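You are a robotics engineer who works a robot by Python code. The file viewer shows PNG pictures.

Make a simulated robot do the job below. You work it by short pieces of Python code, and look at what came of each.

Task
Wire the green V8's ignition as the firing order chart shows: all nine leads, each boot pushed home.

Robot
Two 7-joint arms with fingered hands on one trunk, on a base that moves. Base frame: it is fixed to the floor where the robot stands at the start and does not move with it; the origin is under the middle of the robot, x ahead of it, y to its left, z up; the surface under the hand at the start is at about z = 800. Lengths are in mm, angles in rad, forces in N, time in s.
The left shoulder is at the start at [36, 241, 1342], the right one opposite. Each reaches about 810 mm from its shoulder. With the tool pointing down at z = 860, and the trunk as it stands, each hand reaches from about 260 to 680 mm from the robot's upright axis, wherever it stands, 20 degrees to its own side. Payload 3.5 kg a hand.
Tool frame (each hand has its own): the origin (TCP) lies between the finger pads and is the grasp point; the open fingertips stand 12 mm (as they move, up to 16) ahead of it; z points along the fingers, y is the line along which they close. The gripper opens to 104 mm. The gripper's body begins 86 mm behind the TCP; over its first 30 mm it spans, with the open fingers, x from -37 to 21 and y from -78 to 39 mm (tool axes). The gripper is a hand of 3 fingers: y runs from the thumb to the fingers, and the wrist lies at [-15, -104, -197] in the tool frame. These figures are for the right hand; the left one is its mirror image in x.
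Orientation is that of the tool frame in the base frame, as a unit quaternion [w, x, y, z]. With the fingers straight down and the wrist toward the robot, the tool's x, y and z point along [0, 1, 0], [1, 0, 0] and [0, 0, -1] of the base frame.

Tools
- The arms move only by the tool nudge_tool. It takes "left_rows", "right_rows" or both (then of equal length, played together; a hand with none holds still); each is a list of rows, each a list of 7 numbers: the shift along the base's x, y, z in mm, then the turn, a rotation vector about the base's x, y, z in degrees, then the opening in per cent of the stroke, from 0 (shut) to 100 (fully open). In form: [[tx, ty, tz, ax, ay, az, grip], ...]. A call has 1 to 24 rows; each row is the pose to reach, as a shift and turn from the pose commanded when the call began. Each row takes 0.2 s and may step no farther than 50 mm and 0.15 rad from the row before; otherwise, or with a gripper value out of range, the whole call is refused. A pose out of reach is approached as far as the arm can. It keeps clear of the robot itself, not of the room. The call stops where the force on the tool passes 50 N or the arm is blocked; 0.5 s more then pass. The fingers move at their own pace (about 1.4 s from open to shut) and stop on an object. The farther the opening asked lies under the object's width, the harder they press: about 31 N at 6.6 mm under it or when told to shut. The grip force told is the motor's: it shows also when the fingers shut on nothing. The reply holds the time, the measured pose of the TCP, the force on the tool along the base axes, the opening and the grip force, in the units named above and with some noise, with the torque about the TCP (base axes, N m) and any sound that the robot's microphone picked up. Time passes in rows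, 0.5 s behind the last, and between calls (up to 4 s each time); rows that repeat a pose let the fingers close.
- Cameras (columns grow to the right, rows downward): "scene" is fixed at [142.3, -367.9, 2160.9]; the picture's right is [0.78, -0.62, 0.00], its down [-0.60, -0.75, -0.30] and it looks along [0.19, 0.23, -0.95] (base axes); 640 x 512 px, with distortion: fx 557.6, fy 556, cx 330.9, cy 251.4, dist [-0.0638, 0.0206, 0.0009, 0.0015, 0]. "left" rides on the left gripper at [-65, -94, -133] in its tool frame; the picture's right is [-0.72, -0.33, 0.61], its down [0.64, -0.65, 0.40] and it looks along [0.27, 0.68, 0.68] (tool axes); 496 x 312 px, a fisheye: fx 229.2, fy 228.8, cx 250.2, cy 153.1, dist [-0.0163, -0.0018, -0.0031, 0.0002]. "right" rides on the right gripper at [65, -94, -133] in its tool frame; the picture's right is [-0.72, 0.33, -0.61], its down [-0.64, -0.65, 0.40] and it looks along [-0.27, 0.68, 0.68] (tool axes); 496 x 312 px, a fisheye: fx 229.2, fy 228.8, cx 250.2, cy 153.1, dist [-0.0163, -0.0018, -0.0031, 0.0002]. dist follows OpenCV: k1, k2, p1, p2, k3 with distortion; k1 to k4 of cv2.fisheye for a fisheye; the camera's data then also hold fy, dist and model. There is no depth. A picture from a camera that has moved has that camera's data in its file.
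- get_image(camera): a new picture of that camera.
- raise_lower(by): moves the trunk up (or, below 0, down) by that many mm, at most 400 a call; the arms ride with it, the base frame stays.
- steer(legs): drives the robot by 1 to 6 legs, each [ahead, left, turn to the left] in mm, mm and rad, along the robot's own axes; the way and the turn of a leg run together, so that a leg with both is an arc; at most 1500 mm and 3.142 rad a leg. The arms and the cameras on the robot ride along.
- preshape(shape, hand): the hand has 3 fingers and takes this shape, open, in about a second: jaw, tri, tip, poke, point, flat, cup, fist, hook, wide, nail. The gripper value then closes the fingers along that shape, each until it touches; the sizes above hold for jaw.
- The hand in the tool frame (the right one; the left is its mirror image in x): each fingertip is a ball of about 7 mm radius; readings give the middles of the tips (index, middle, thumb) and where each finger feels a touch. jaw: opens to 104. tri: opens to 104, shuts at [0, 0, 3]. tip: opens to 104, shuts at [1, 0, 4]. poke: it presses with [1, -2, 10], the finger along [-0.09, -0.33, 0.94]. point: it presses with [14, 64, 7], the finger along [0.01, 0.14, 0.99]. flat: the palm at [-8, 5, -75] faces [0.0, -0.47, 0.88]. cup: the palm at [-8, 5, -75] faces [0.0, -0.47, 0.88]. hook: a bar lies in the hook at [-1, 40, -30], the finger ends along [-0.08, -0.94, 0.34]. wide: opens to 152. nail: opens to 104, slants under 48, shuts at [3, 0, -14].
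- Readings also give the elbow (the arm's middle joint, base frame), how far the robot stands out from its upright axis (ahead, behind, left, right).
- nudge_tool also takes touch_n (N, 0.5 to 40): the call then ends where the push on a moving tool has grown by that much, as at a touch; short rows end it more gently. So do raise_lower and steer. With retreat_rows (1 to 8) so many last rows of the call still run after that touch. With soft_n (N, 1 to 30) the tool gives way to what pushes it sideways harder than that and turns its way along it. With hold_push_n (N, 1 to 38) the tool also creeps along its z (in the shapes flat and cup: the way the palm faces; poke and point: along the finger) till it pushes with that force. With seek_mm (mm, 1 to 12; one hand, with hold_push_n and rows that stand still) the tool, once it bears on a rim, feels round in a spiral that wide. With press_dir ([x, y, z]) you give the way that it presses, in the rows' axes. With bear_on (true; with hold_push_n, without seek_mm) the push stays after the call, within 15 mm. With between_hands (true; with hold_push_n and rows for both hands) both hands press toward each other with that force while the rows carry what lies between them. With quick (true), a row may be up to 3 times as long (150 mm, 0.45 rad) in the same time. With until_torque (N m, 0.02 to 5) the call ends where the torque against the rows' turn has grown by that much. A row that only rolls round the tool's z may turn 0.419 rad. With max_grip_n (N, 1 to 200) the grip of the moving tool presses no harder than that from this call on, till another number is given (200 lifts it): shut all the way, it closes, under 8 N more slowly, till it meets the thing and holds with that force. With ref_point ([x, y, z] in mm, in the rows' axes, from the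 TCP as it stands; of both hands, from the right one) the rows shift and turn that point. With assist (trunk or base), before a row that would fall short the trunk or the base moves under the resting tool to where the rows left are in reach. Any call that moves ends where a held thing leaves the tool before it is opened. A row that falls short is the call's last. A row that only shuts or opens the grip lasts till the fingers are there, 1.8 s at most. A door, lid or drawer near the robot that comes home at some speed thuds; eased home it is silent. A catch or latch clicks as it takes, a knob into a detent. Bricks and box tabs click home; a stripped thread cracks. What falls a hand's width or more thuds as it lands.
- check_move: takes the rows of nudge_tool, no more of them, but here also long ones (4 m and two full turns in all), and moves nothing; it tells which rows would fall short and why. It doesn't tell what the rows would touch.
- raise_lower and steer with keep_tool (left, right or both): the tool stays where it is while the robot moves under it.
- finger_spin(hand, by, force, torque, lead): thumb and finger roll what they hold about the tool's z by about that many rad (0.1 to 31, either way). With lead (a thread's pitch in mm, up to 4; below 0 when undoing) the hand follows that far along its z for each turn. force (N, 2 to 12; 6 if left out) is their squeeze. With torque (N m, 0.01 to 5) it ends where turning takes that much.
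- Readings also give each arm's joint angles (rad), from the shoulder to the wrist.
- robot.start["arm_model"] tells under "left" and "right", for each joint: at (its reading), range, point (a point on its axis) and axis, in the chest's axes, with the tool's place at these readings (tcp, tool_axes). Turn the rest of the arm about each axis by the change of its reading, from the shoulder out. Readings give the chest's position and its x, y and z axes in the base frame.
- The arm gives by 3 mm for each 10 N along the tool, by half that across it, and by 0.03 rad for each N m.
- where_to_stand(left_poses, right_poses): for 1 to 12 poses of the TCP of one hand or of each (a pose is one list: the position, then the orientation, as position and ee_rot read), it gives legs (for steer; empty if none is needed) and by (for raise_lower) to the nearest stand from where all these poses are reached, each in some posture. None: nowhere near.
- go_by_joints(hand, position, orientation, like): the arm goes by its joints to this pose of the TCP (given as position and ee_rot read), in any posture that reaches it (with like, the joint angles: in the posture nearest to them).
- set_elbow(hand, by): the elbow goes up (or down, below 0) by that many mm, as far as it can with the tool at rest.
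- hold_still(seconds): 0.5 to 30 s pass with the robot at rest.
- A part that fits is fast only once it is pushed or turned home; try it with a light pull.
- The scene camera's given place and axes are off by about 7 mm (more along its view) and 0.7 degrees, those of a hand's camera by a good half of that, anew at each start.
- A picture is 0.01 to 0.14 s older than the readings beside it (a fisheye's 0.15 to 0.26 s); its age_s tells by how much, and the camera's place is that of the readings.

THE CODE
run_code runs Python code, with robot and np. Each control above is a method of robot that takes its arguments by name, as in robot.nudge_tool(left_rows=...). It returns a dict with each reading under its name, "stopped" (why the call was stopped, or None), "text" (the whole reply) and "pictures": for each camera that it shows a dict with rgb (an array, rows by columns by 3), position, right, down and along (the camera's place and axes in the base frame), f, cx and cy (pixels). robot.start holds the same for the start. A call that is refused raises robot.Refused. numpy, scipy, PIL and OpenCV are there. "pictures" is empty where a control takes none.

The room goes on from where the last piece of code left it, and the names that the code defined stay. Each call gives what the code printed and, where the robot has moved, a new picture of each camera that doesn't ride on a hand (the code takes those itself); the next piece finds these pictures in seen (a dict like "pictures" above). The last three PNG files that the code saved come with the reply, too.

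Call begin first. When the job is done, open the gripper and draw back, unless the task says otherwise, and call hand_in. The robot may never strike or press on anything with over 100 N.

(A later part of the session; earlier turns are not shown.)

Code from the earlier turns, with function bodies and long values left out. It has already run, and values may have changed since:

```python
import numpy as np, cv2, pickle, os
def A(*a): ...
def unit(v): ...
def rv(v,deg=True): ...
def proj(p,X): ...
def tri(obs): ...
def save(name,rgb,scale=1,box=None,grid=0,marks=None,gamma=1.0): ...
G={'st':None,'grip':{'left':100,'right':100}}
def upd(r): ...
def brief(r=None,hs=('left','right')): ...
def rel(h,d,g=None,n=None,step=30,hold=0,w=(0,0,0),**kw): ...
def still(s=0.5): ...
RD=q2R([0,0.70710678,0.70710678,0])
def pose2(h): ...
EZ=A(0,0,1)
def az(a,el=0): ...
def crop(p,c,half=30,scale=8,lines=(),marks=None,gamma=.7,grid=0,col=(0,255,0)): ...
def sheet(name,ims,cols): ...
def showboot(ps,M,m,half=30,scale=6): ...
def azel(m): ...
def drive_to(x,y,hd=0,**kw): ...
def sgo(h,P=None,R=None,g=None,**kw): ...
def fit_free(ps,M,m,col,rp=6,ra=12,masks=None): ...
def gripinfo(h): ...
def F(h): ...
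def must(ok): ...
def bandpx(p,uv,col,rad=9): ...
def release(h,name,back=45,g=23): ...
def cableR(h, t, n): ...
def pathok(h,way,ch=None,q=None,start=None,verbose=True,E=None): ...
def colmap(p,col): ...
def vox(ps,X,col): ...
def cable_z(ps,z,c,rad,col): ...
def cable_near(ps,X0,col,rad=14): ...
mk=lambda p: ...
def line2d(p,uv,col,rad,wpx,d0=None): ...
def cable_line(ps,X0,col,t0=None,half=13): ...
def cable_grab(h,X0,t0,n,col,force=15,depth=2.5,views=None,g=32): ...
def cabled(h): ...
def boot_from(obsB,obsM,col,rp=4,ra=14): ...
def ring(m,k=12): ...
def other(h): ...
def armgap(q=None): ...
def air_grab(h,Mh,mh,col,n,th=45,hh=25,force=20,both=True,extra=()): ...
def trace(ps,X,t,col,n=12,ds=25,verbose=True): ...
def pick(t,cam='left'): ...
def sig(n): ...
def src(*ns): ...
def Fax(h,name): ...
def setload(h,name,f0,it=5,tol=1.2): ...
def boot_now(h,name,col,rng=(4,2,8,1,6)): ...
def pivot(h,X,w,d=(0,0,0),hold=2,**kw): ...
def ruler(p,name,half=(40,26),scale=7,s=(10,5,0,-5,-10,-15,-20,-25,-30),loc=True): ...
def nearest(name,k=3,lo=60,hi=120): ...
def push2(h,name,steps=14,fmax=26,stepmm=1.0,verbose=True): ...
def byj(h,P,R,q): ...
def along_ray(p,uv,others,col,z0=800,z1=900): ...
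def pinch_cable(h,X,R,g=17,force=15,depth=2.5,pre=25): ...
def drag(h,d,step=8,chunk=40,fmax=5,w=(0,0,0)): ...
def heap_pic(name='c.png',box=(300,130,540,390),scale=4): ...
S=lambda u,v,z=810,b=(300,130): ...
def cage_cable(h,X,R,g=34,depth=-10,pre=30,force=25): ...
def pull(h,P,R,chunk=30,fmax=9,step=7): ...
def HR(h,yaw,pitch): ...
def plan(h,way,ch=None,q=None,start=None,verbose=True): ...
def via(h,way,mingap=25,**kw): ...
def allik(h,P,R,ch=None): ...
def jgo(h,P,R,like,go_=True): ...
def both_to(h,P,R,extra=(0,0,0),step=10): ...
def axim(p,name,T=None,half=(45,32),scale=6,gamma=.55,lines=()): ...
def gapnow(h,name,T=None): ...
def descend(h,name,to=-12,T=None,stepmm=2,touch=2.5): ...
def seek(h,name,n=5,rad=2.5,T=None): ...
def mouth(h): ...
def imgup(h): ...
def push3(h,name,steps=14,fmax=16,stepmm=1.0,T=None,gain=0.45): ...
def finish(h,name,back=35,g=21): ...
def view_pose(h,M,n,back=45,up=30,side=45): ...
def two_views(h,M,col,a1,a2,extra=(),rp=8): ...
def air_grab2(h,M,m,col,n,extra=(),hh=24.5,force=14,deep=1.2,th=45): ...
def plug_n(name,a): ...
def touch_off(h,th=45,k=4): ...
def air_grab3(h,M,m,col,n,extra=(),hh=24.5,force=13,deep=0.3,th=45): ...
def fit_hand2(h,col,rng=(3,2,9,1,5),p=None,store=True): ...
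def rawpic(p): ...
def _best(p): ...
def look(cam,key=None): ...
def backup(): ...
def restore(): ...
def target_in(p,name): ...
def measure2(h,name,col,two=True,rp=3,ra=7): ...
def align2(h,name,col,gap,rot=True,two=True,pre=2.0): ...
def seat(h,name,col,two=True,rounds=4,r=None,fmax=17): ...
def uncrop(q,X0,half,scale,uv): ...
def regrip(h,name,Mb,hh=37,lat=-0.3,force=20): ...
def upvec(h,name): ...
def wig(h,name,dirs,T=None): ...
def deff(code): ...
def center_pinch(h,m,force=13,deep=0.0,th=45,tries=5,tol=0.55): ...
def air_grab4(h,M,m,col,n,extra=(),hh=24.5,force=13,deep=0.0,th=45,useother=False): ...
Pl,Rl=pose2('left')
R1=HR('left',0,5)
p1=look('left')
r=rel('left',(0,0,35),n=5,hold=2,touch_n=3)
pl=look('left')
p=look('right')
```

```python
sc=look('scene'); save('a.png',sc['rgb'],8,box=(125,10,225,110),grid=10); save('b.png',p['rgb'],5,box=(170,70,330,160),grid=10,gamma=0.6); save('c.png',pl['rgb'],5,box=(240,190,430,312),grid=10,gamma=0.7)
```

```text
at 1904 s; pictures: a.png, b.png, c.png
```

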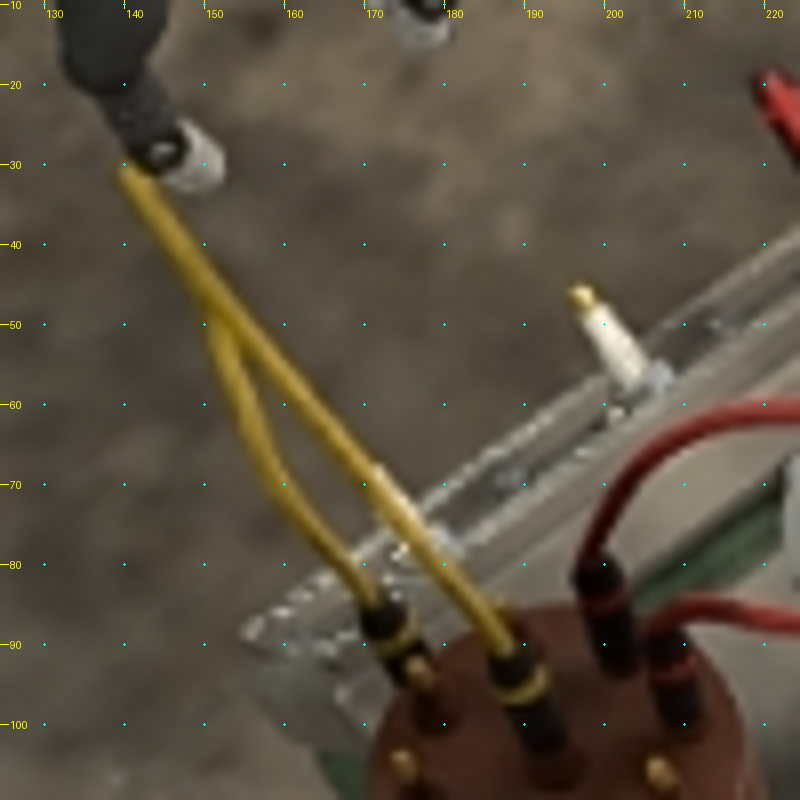

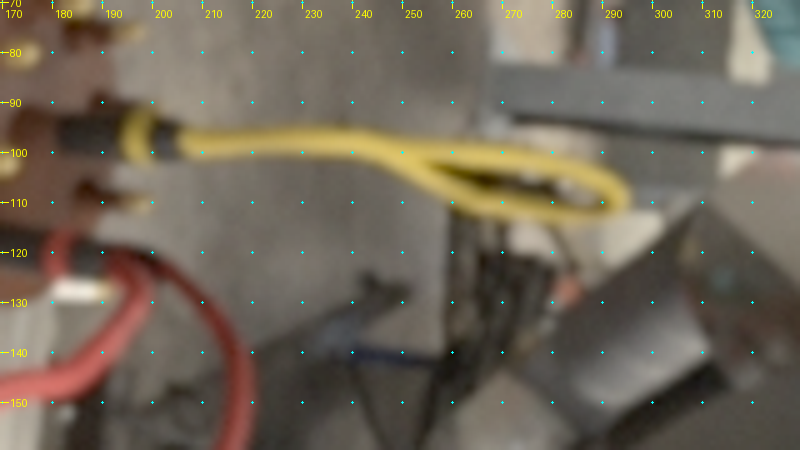

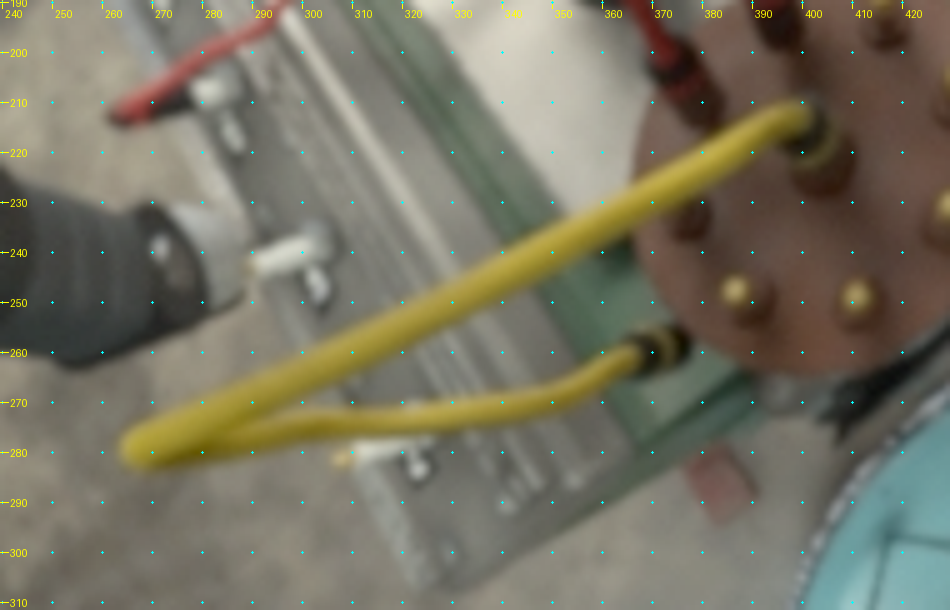

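```python
Xa,e=tri([(pl,(267.5,279)),(p,(293.5,109)),(sc,(140.8,31.3))]); print(Xa,e)
print(tri([(pl,(371,259)),(sc,(174,89))]))
for uv in [(280,277),(300,274.5),(330,272.5),(350,268.5)]: print(uv, along_ray(pl,uv,[sc],'y',940,1160), along_ray(pl,uv,[p],'y',940,1160))
Rl=rv((-55,0,0))@RD; print(Rl.round(2))
plan('left',[(Xa-Rl[:,2]*70+A(0,0,30),Rl),(Xa-Rl[:,2]*45,Rl),(Xa+Rl[:,2]*8,Rl)])
```

```text
[ 319.81  557.08 1123.41] [[ 0.58  0.03]
 [ 0.09  0.87]
 [-0.93 -0.68]]
(array([321.83, 503.05, 948.97]), array([[-0.14, -0.19],
       [-0.3 ,  0.26]]))
(280, 277) [array([ 322.8,  557.2, 1104. ])] [array([ 325.4,  561.7, 1096. ]), array([ 317.6,  548. , 1120. ])]
(300, 274.5) [array([ 328.7,  559.4, 1059. ])] [array([ 324.8,  553.2, 1072.5]), array([ 315.4,  537.8, 1105.5])]
(330, 272.5) [array([ 317.6,  534.4, 1042.5])] [array([ 315.2,  530.8, 1053.5])]
(350, 268.5) [array([ 315.5,  520.9, 1011. ])] [array([ 315.7,  521.3, 1009.5])]
[[ 0.    1.    0.  ]
 [ 0.57  0.   -0.82]
 [-0.82  0.   -0.57]]
left path: margin 0.02 clear 206 armgap 231 [-0.3  0.7 -0.3  2.2  0.9 -0.5  0.7]
at 1904 s; pictures: none, as the robot has not moved
```

```python
rel('left',(15,25,25),n=4)
drive_to(-45,480)
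Rl=rv((-40,0,0))@HR('left',0,12); X0=A(320,556,1122)
via('left',[(X0-Rl[:,2]*80+A(0,0,10),Rl)],g=40); via('left',[(X0-Rl[:,2]*40,Rl)]); still(0.7)
pl=look('left'); p=look('right'); sc=look('scene')
save('b.png',pl['rgb'],3,box=(140,100,420,312),marks=proj(pl,np.array([X0,A(324,560,1098),A(317.6,548,1120)]))); brief()
```

```text
left path: margin 0.03 clear 299 armgap 234 [-0.2  0.6 -0.3  2.5  0.4 -1.   1. ]
left path: margin 0.17 clear 261 armgap 247 [-0.2  0.4 -0.3  2.3  0.3 -0.9  0.9]
L [ 313.   579.6 1148.4] F [0.6, -0.5, 0.2] T [-0.03, -0.01, 0.01] w 42.3 gf 0.0 q [-0.215, 0.398, -0.318, 2.332, 0.307, -0.918, 0.853]
R [ 388.2  354.1 1135.3] F [0.2, -0.1, -0.5] T [0.02, -0.02, 0.01] w 30.5 gf 0.1 q [0.705, 0.806, -0.922, 1.642, -1.276, 1.073, 0.949]
  t 1913.2 stopped None base [-47.5, 481.2, 0.016] chest [-44.5, 481.6, 1471.2] {'left_mean force': [0.09, 0.36, -0.17], 'right_mean force': [-0.07, 0.18, -0.35]}
at 1913 s; pictures: scene, b.png
```

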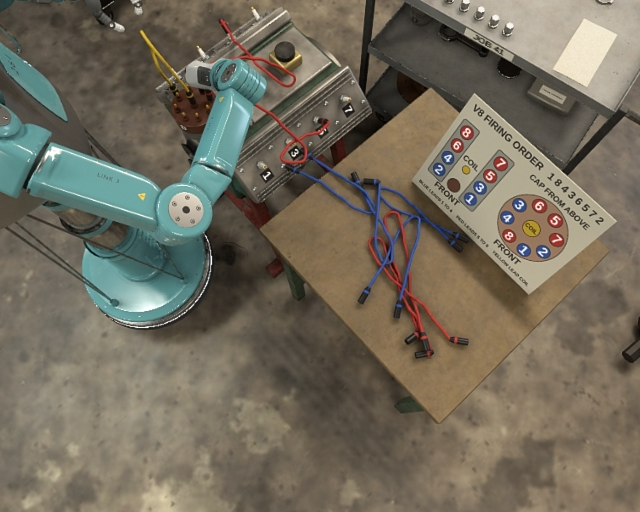

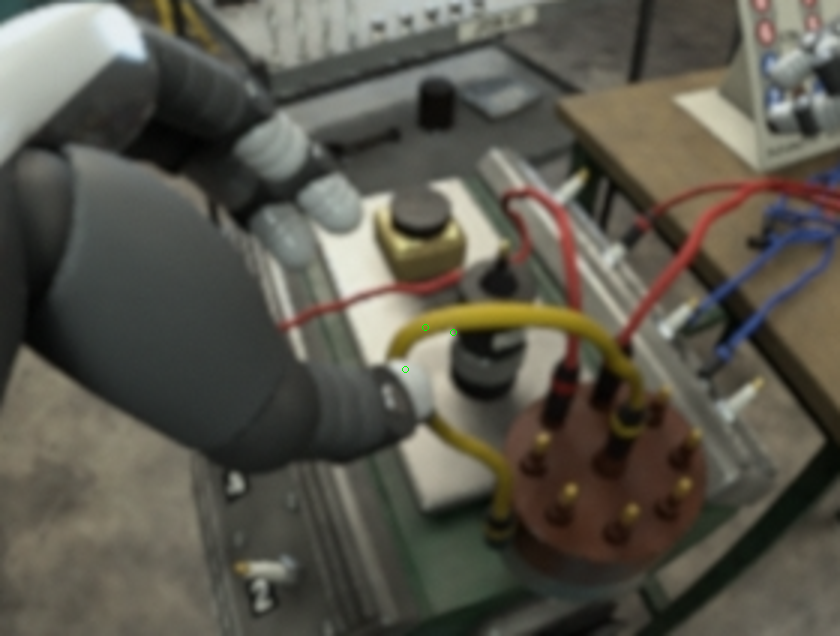

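```python
cage_cable('left',X0+A(1,3,-3),Rl,g=36,depth=-8,pre=30,force=20); gripinfo('left')
```

```text
off aim [-0.2  0.4 -1.2] [ 0.1 -0.3  0. ]
20 left w 0.2 gf 20.4 tips [[-6.2, 1.6, 4.3], [11.3, 0.9, 3.7], [0.6, -8.8, 2.7]] touch None
left tip spread 10.1 gf 20.4
left w 0.2 gf 19.7 tips [[-5.5, -1.5, 3.1], [10.3, -0.9, 2.7], [0.2, -6.3, 3.5]] touch None
at 1921 s; pictures: scene, a.png
```

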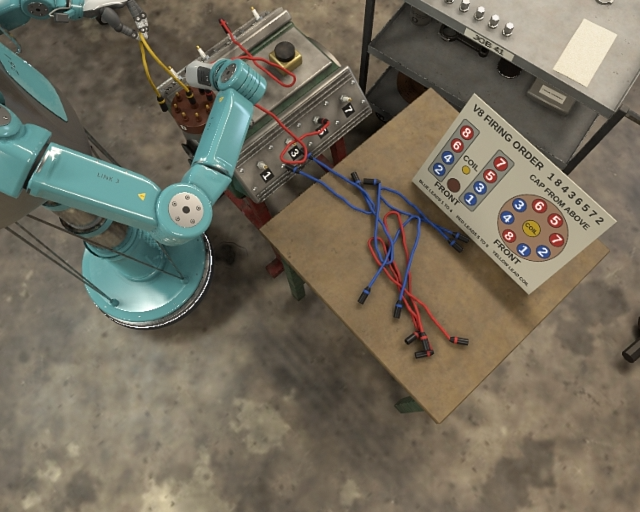

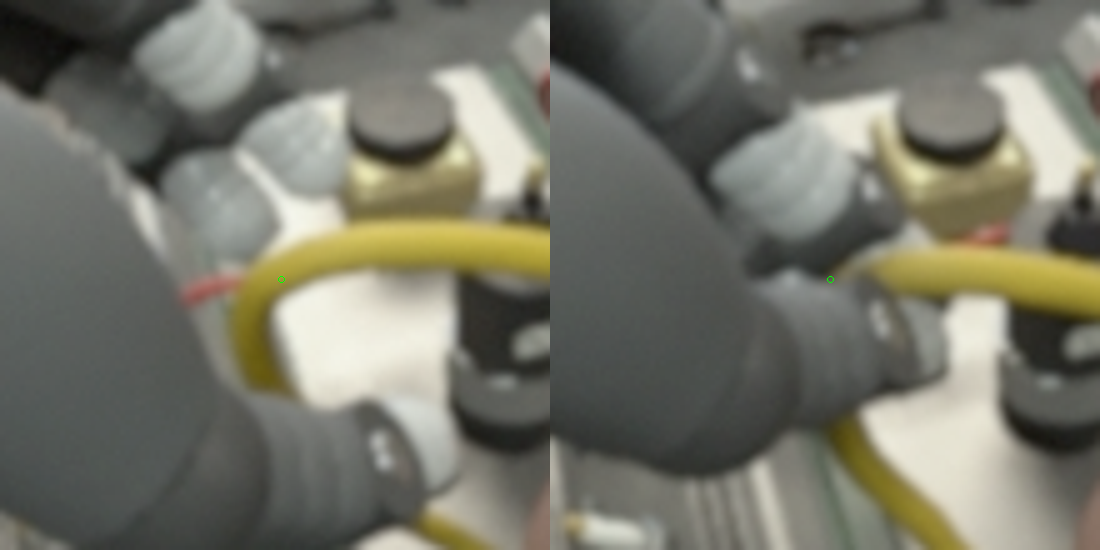

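```python
P,R=pose2('right'); via('right',[(P+A(0,-55,0),R)])
W=[(A(345,525,1148),rv((-15,0,0))@HR('left',-25,15)),(A(375,490,1158),HR('left',-50,20)),(A(400,468,1155),HR('left',-68,22))]
plan('left',W)
for Pw,Rw in W:
    ok=pull('left',Pw,Rw,chunk=18,fmax=3)
    if not ok: break
still(0.8); pl=look('left'); p=look('right'); save('b.png',np.hstack([pl['rgb'],p['rgb']]),2); brief()
```

```text
right path: margin 0.87 clear 224 armgap 273 [ 0.7  0.9 -0.9  1.6 -1.2  1.1  0.8]
left path: margin 0.31 clear 220 armgap 154 [ 0.8  0.5 -1.1  1.7  1.2 -0.7 -0.3]
[ 330.  544. 1126.] [ 0.3 -0.6 -0.4] [ 0.4 -0.2  0.3] sp 5.1  221
[ 336.  536. 1135.] [ 0.1 -0.  -0.2] [-0.3  0.1 -0. ] sp 5.1  227
  off left 4.4 mm 0.3 deg
[ 348.  523. 1146.] [ 0.  -0.1 -0.4] [0.  0.6 0. ] sp 5.1  234
[ 358.  512. 1152.] [ 0.1 -0.4 -0.2] [-0.1  0.  -0.3] sp 5.1  238
[ 366.  502. 1154.] [ 0.1 -0.3  0. ] [ 0.2 -0.1  0.1] sp 5.1  239
[ 375.  489. 1159.] [-0.  -0.3  0.1] [-0.1 -0.1  0.2] sp 5.1  242
[ 387.  480. 1156.] [-0.5  0.6  0.3] [-0.1 -0.2 -0.3] sp 5.1  240
[ 399.  468. 1155.] [ 0.5 -0.1  0.8] [-0.4 -0.4  0.2] sp 4.4  239
L [ 399.2  467.5 1155.9] F [0.7, 0.4, 0.7] T [0.01, 0.01, 0.01] w 0.2 gf 20.1 q [0.703, 0.461, -0.951, 1.71, 1.159, -0.773, -0.389]
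R [ 388.5  299.3 1136.1] F [1.0, -1.0, 0.3] T [0.01, 0.01, -0.01] w 30.5 gf 0.0 q [0.672, 0.901, -0.866, 1.593, -1.175, 1.147, 0.819]
  t 1936.0 stopped None base [-47.5, 481.2, 0.016] chest [-44.5, 481.6, 1471.1] {'left_mean force': [-0.13, 0.06, 0.7], 'right_mean force': [0.13, 0.26, 0.11]}
at 1936 s; pictures: scene, b.png
```

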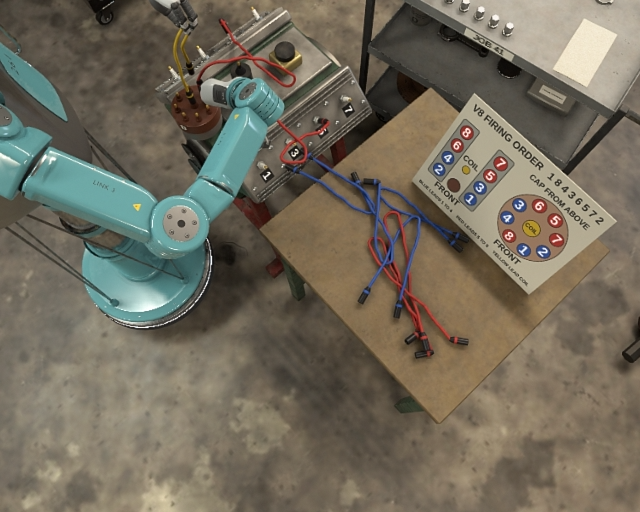

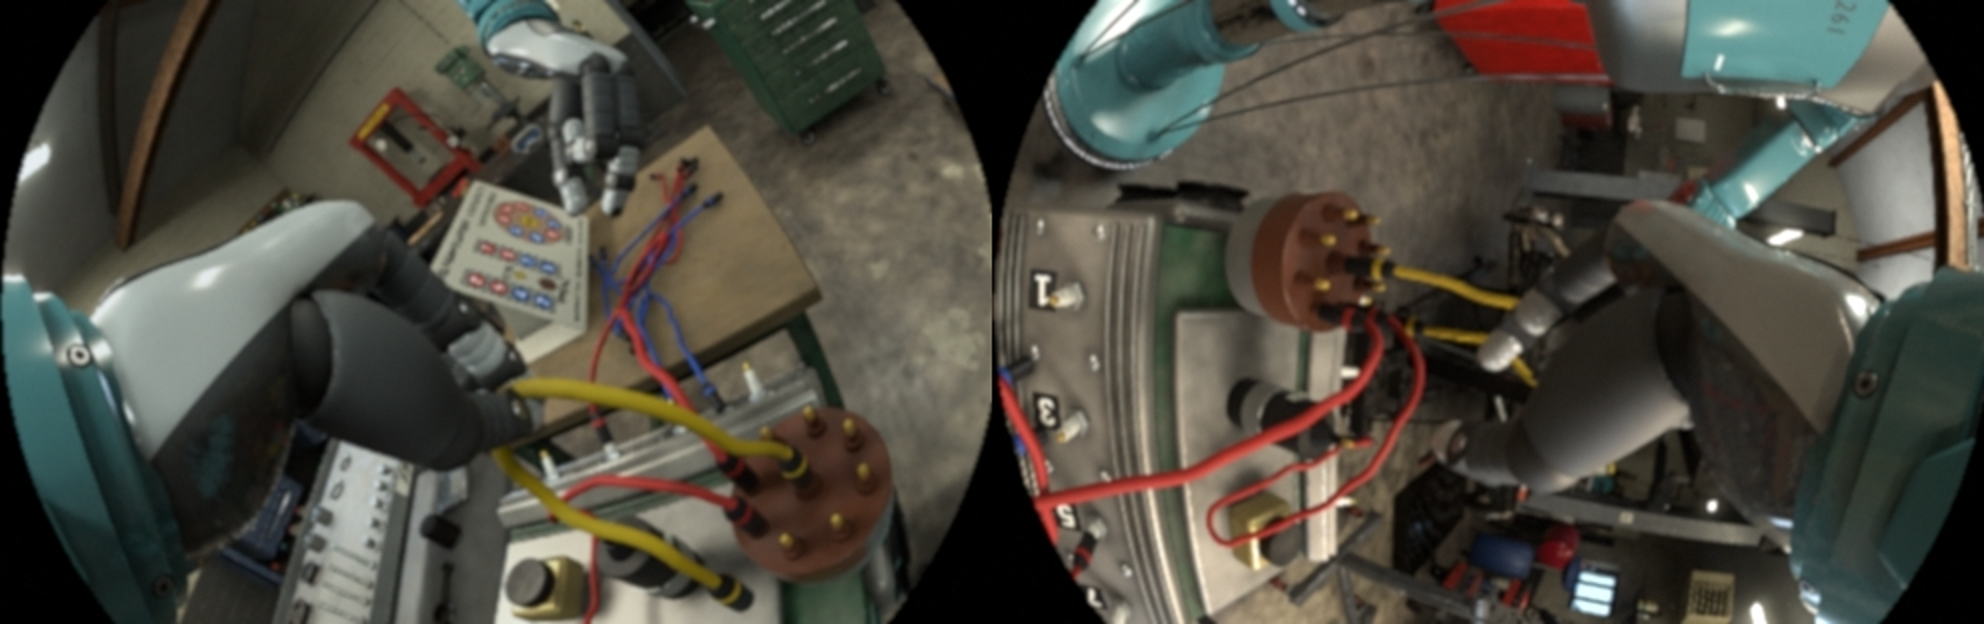

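```python
def bandpos(uvl,uvr=None,uvs=None,col='y'):
    ob=[]
    if uvl is not None: ob.append((pl,bandpx(pl,uvl,col,rad=7)))
    if uvr is not None: ob.append((p,bandpx(p,uvr,col,rad=6)))
    if uvs is not None: ob.append((sc,bandpx(sc,uvs,col,rad=4)))
    return tri(ob)
sc=look('scene'); print(bandpos((367,296),((1413-992)/2,164)))
r=upd(robot.steer(legs=[[55.,5.,0.]],keep_tool='both')); print(r['stopped']); still(0.5)
Rn=rv((0,-15,0))@HR('left',-95,15)
plan('left',[(A(415,455,1152),Rn)])
ok=pull('left',A(415,455,1152),Rn,chunk=7,fmax=3)
still(0.8); pl=look('left'); p=look('right'); save('b.png',np.hstack([pl['rgb'],p['rgb']]),2); brief()
```

```text
(array([380.2 , 509.68, 987.32]), array([[-1.62,  0.16],
       [-0.49, -2.63]]))
None
left path: margin 0.69 clear 233 armgap 128 [ 0.9  0.4 -1.1  1.7  1.3 -0.9 -0.8]
[ 404.  464. 1156.] [-0.  -0.3  0.3] [-0.1  0.3  0. ] sp 4.4  240
[ 406.  461. 1153.] [ 0.  -0.   1.1] [ 0.1  0.5 -0.1] sp 4.4  237
[ 410.  457. 1153.] [0.1 0.2 0.6] [-0.1  0.6  0. ] sp 4.4  235
[ 416.  454. 1151.] [0.6 0.2 0.5] [-0.3 -0.3  0.1] sp 4.4  232
L [ 416.2  455.2 1151. ] F [0.0, 0.3, 0.7] T [0.01, 0.08, -0.01] w 0.2 gf 20.1 q [0.834, 0.433, -1.1, 1.712, 1.332, -0.909, -0.862]
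R [ 387.5  300.  1135.9] F [-0.1, -0.4, -0.7] T [0.02, -0.02, -0.02] w 30.5 gf 0.0 q [0.534, 1.056, -0.845, 1.826, -1.154, 1.031, 0.84]
  t 1944.5 stopped None base [7.5, 487.5, 0.017] chest [9.0, 485.7, 1471.2] {'left_mean force': [0.39, -0.27, 0.57], 'right_mean force': [-0.03, -0.12, -0.07]}
at 1945 s; pictures: scene, b.png
```

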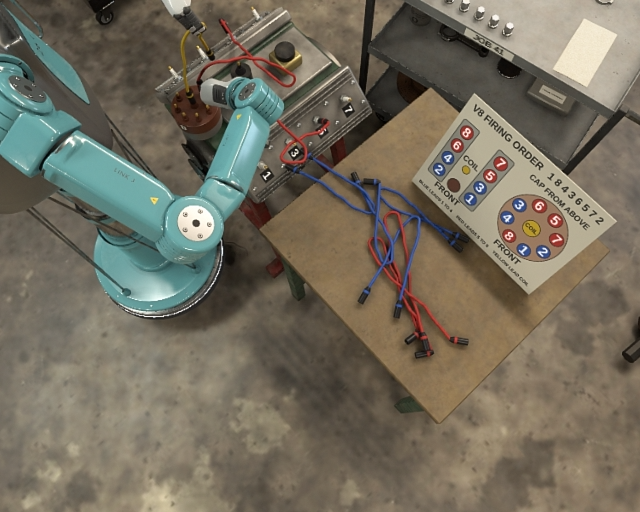

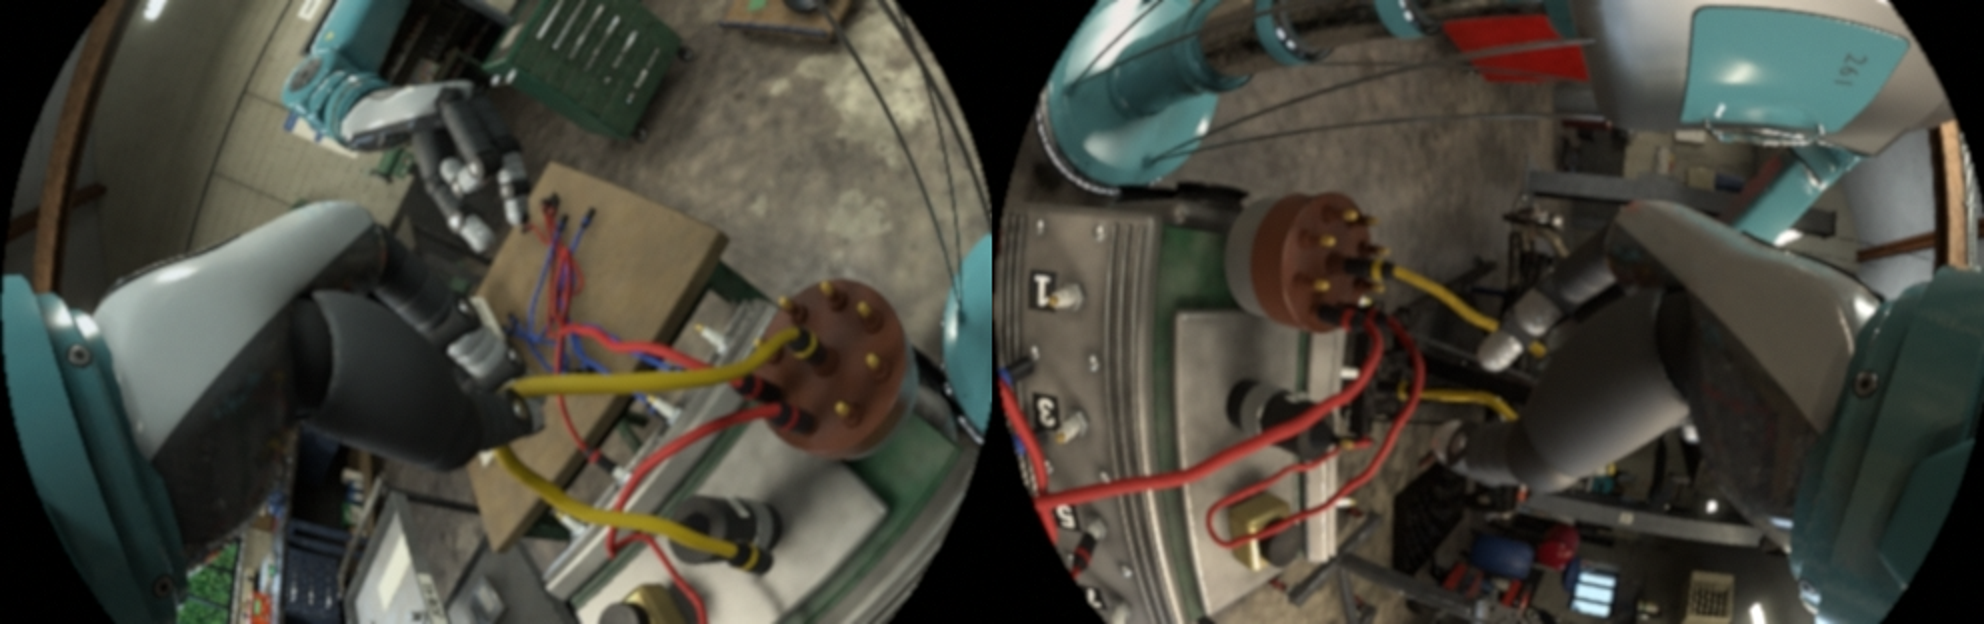

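```python
B,e=bandpos((374,278),((1403-992)/2,196)); print(B,e)
Mb,mb,scr=fit_free([pl,p],B-EZ*30,-EZ,'y',rp=7,ra=20)[:3]; print(Mb,azel(mb),scr)
sheet('a.png',showboot([pl,p],Mb,mb,half=25,scale=10),2)
```

```text
[442.66 510.8  990.09] [[-0.41  0.27]
 [-0.18 -0.82]]
[447.07 510.56 966.81] (41.7, -79.3) 21.89193674842935
at 1945 s; pictures: a.png
```

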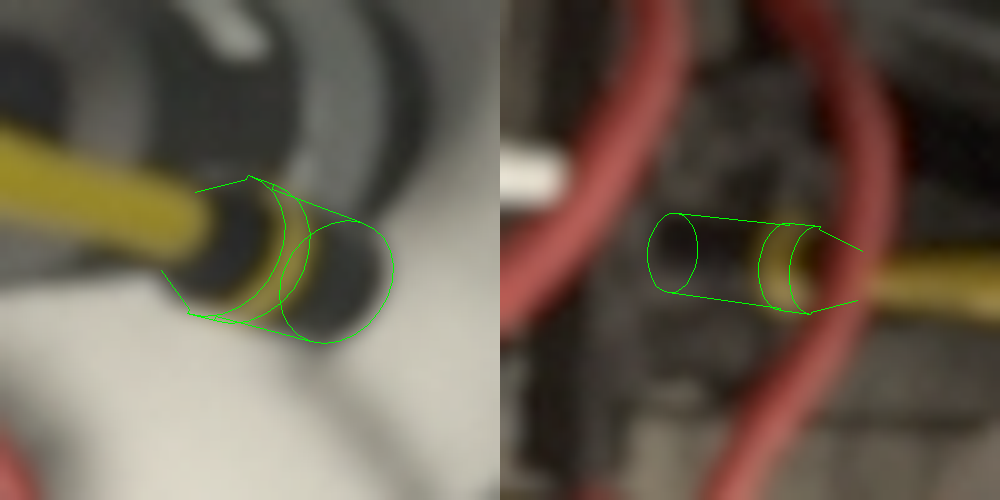

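```python
Rn=rv((0,-22,0))@HR('left',-122,8)
plan('left',[(A(418,440,1150),Rn)])
ok=pull('left',A(418,440,1150),Rn,chunk=5,fmax=3)
still(0.8); pl=look('left'); p=look('right'); save('b.png',np.hstack([pl['rgb'],p['rgb']]),2); brief()
```

```text
left path: margin 0.67 clear 222 armgap 97 [ 1.   0.3 -1.2  1.5  1.4 -1.2 -1.2]
[ 416.  452. 1152.] [-0.6 -0.5  0.8] [ 0.   0.1 -0.2] sp 4.4  231
[ 417.  446. 1148.] [-0.3  0.1  0.8] [ 0.5 -0.1 -0.2] sp 4.4  225
[ 418.  444. 1152.] [ 0.2 -0.3 -0. ] [-0.   0.4 -0.2] sp 5.3  226
[ 417.  440. 1149.] [-0.3 -0.1  0.3] [-0.2  0.1  0.3] sp 5.3  220
L [ 416.5  440.5 1149.7] F [-0.4, -0.3, 0.3] T [0.02, 0.08, 0.02] w 0.2 gf 19.9 q [1.028, 0.26, -1.227, 1.534, 1.395, -1.175, -1.183]
R [ 387.5  300.  1135.9] F [0.1, 0.6, 0.5] T [-0.01, 0.01, 0.05] w 30.5 gf 0.1 q [0.534, 1.056, -0.845, 1.826, -1.154, 1.031, 0.84]
  t 1950.9 stopped None base [7.5, 487.5, 0.017] chest [9.0, 485.7, 1471.2] {'left_mean force': [-0.13, -0.05, 0.28], 'right_mean force': [0.37, 0.09, -0.34]}
at 1951 s; pictures: scene, b.png
```

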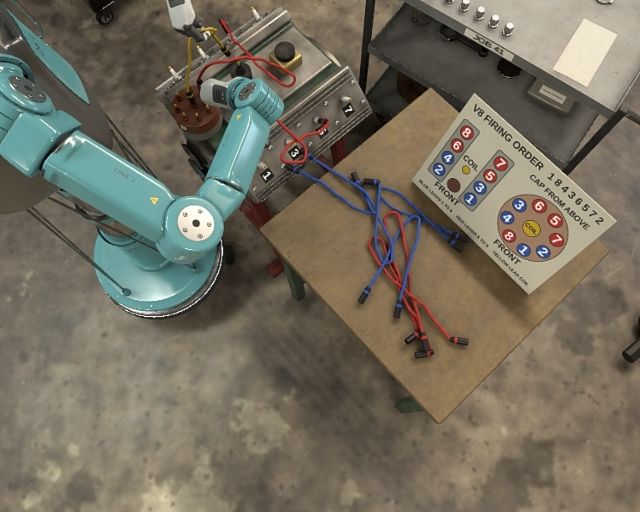

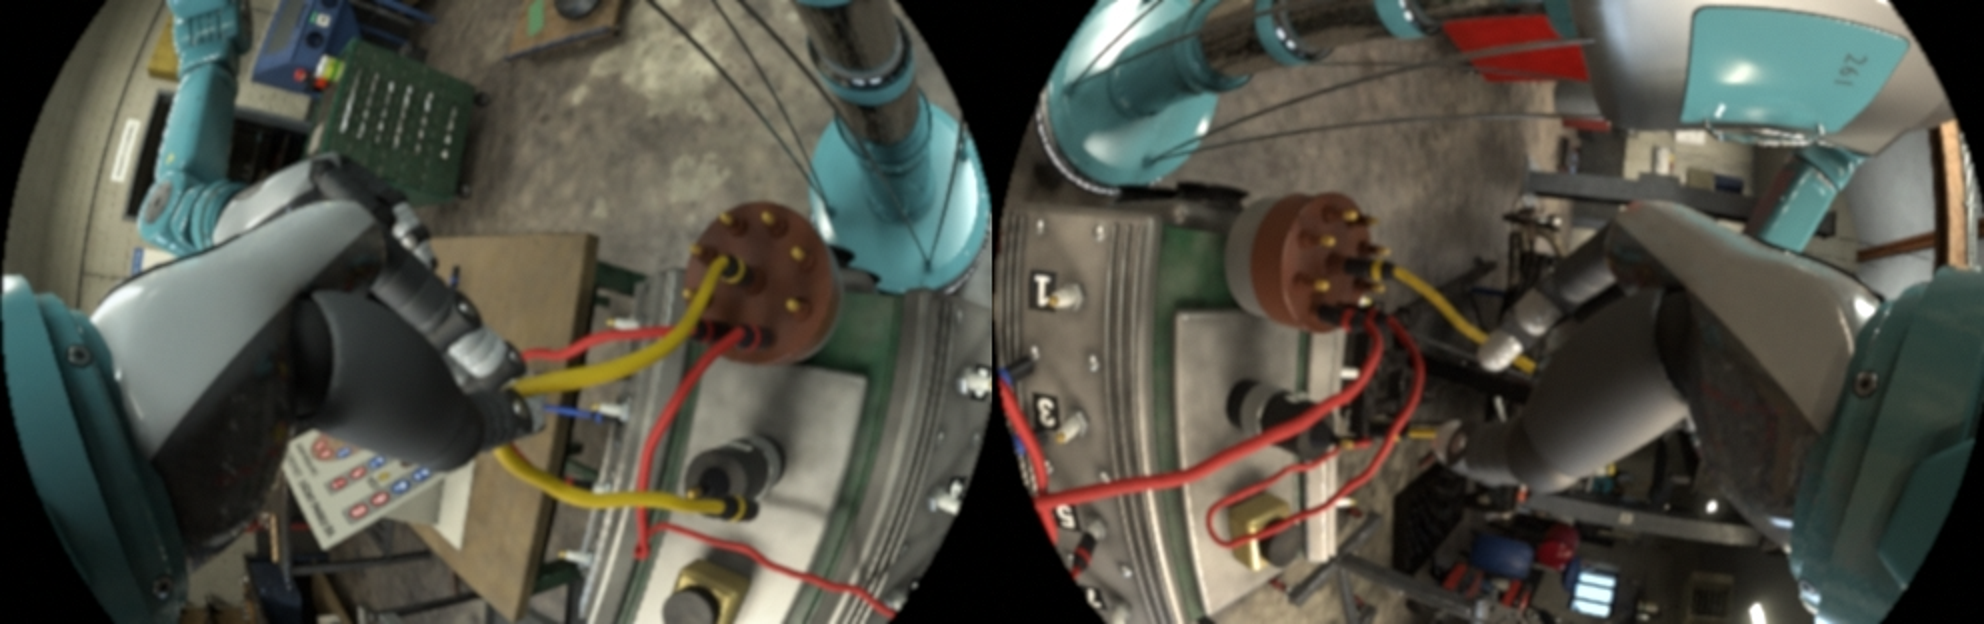

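```python
Pl,Rl=pose2('left'); pull('left',Pl+A(-2,0,9),Rl,chunk=10,fmax=3); still(0.7)
pl=look('left'); p=look('right'); sc=look('scene')
B,e=bandpos((368,254),None,(221,47)); print(B,e)
Mb,mb,scr=fit_free([pl,sc],B-EZ*30,-EZ,'y',rp=7,ra=20)[:3]; print(Mb,azel(mb),scr)
P,R=view_pose('right',Mb,az(220),back=62,up=45); via('right',[(P,R)],g=30); still(0.7)
p=look('right'); pl=look('left')
Mb,mb,scr=fit_free([p,pl],Mb,mb,'y',rp=7,ra=14)[:3]; print(Mb,azel(mb),scr)
sheet('a.png',showboot([pl,p],Mb,mb,half=30,scale=8),2);save('b.png',np.hstack([pl['rgb'],p['rgb']]),2)
```

```text
[ 417.  440. 1156.] [-0.9 -0.1 -0.5] [ 0.   0.4 -0.5] sp 5.3  227
[ 467.85  486.77 1016.35] [[-0.11  0.33]
 [-0.51  0.54]]
[480.16 480.48 974.14] (30.5, -74.9) 24.991349627671003
right path: margin 0.77 clear 113 armgap 61 [ 0.6  0.6 -1.   1.4 -1.3  0.9  0.8]
  off right 4.5 mm 0.4 deg
[480.54 478.28 978.74] (16.3, -78.5) 21.354799943145697
at 1957 s; pictures: scene, a.png, b.png
```

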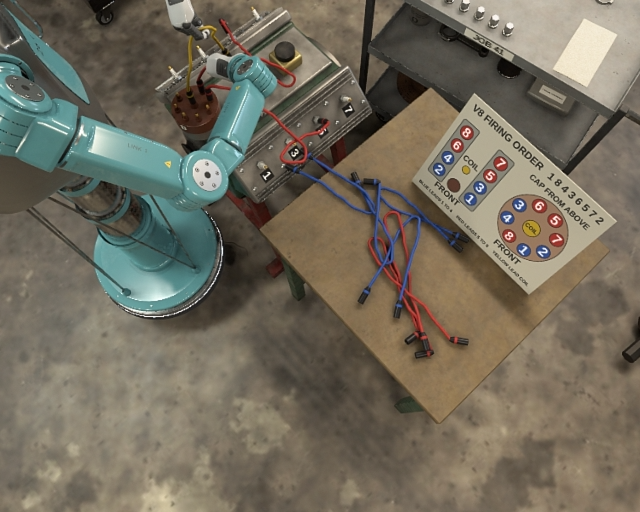

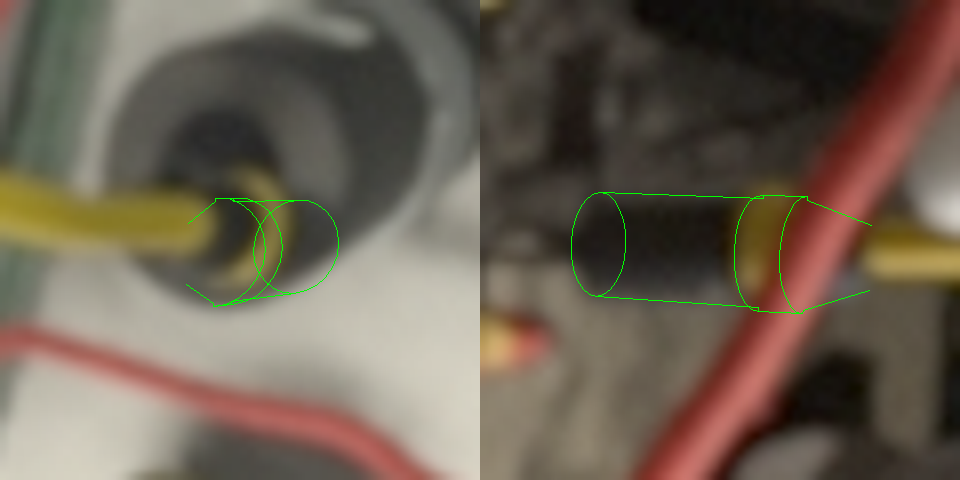

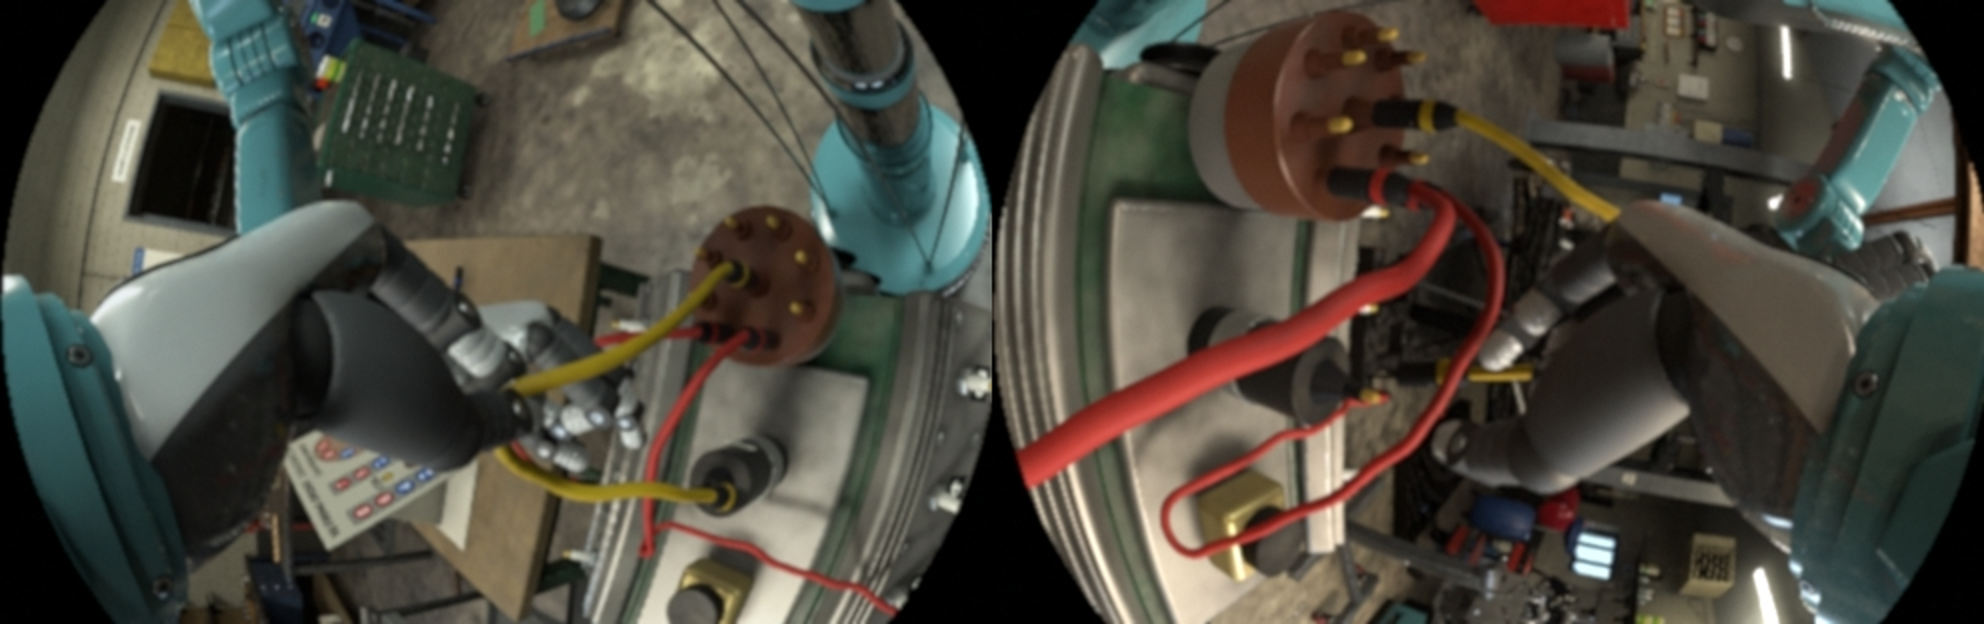

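```python
code=G['libs'][-1].replace("useother=False):","useother=False,top=0):").replace("via(h,[(P-dn*36+m*-8,R)],g=30);","via(h,[(P-dn*36+m*-8,R)] if not top else [(P-dn*22-m*top,R),(P-dn*2-m*top*0.8,R)],g=30);")
deff(code)
mg=unit(mb+A(-0.05,0,0))
print(air_grab4('right',Mb,mg,'y',az(222),extra=[p],th=45,top=45)); print(F('left'),F('right'))
```

```text
right path: margin 0.86 clear 95 armgap 44 [ 0.6  0.5 -1.   1.3 -1.4  0.8  0.7]
  off right 4.3 mm 0.3 deg
boot [482.3 485.2 976.1] (17.6, -78.3) score 23.6 in tool [26.7 -5.9 42.3  4.2 -1.8]
Traceback (most recent call last):
  File "code292", line 4, in <module>
    print(air_grab4('right',Mb,mg,'y',az(222),extra=[p],th=45,top=45)); print(F('left'),F('right'))
          ~~~~~~~~~^^^^^^^^^^^^^^^^^^^^^^^^^^^^^^^^^^^^^^^^^^^^^^^^^^
Halt: boot moved
at 1962 s; pictures: scene, a.png
```

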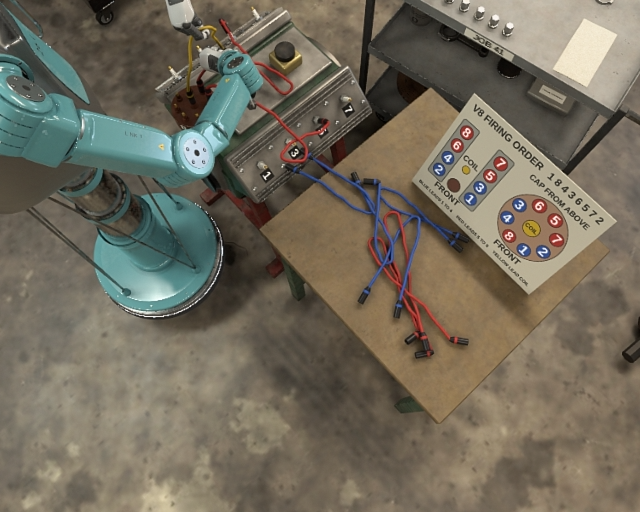

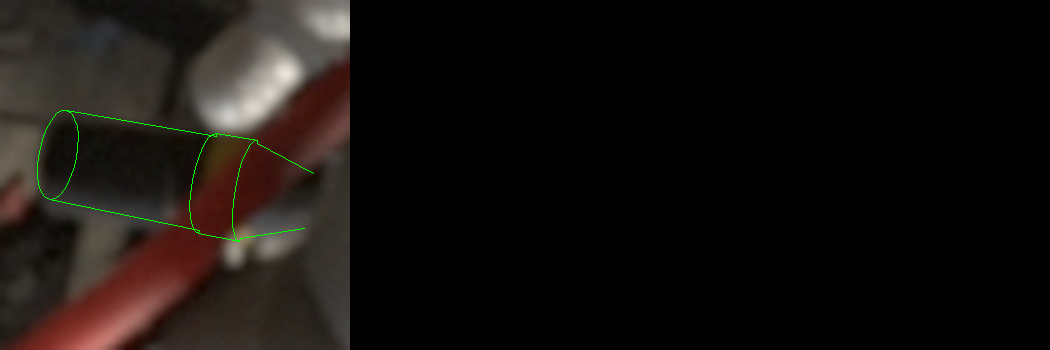

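```python
pl=look('left'); p=look('right'); P,R=pose2('right')
tips=np.array([P+R@A(*t_) for t_ in (G['st']['right_fingertips'][0],G['st']['right_fingertips'][2])])
sheet('a.png',[crop(pl,proj(pl,P)[0],50,7,marks=proj(pl,np.vstack([tips,P])),gamma=0.6),crop(p,proj(p,P)[0],50,7,marks=proj(p,np.vstack([tips,P])),gamma=0.6)],2);save('b.png',np.hstack([pl['rgb'],p['rgb']]),2); print(P,tips)
```

```text
[ 473.56  474.75 1003.6 ] [[ 460.6   494.25 1000.41]
 [ 490.39  458.98 1002.61]]
at 1962 s; pictures: a.png, b.png
```

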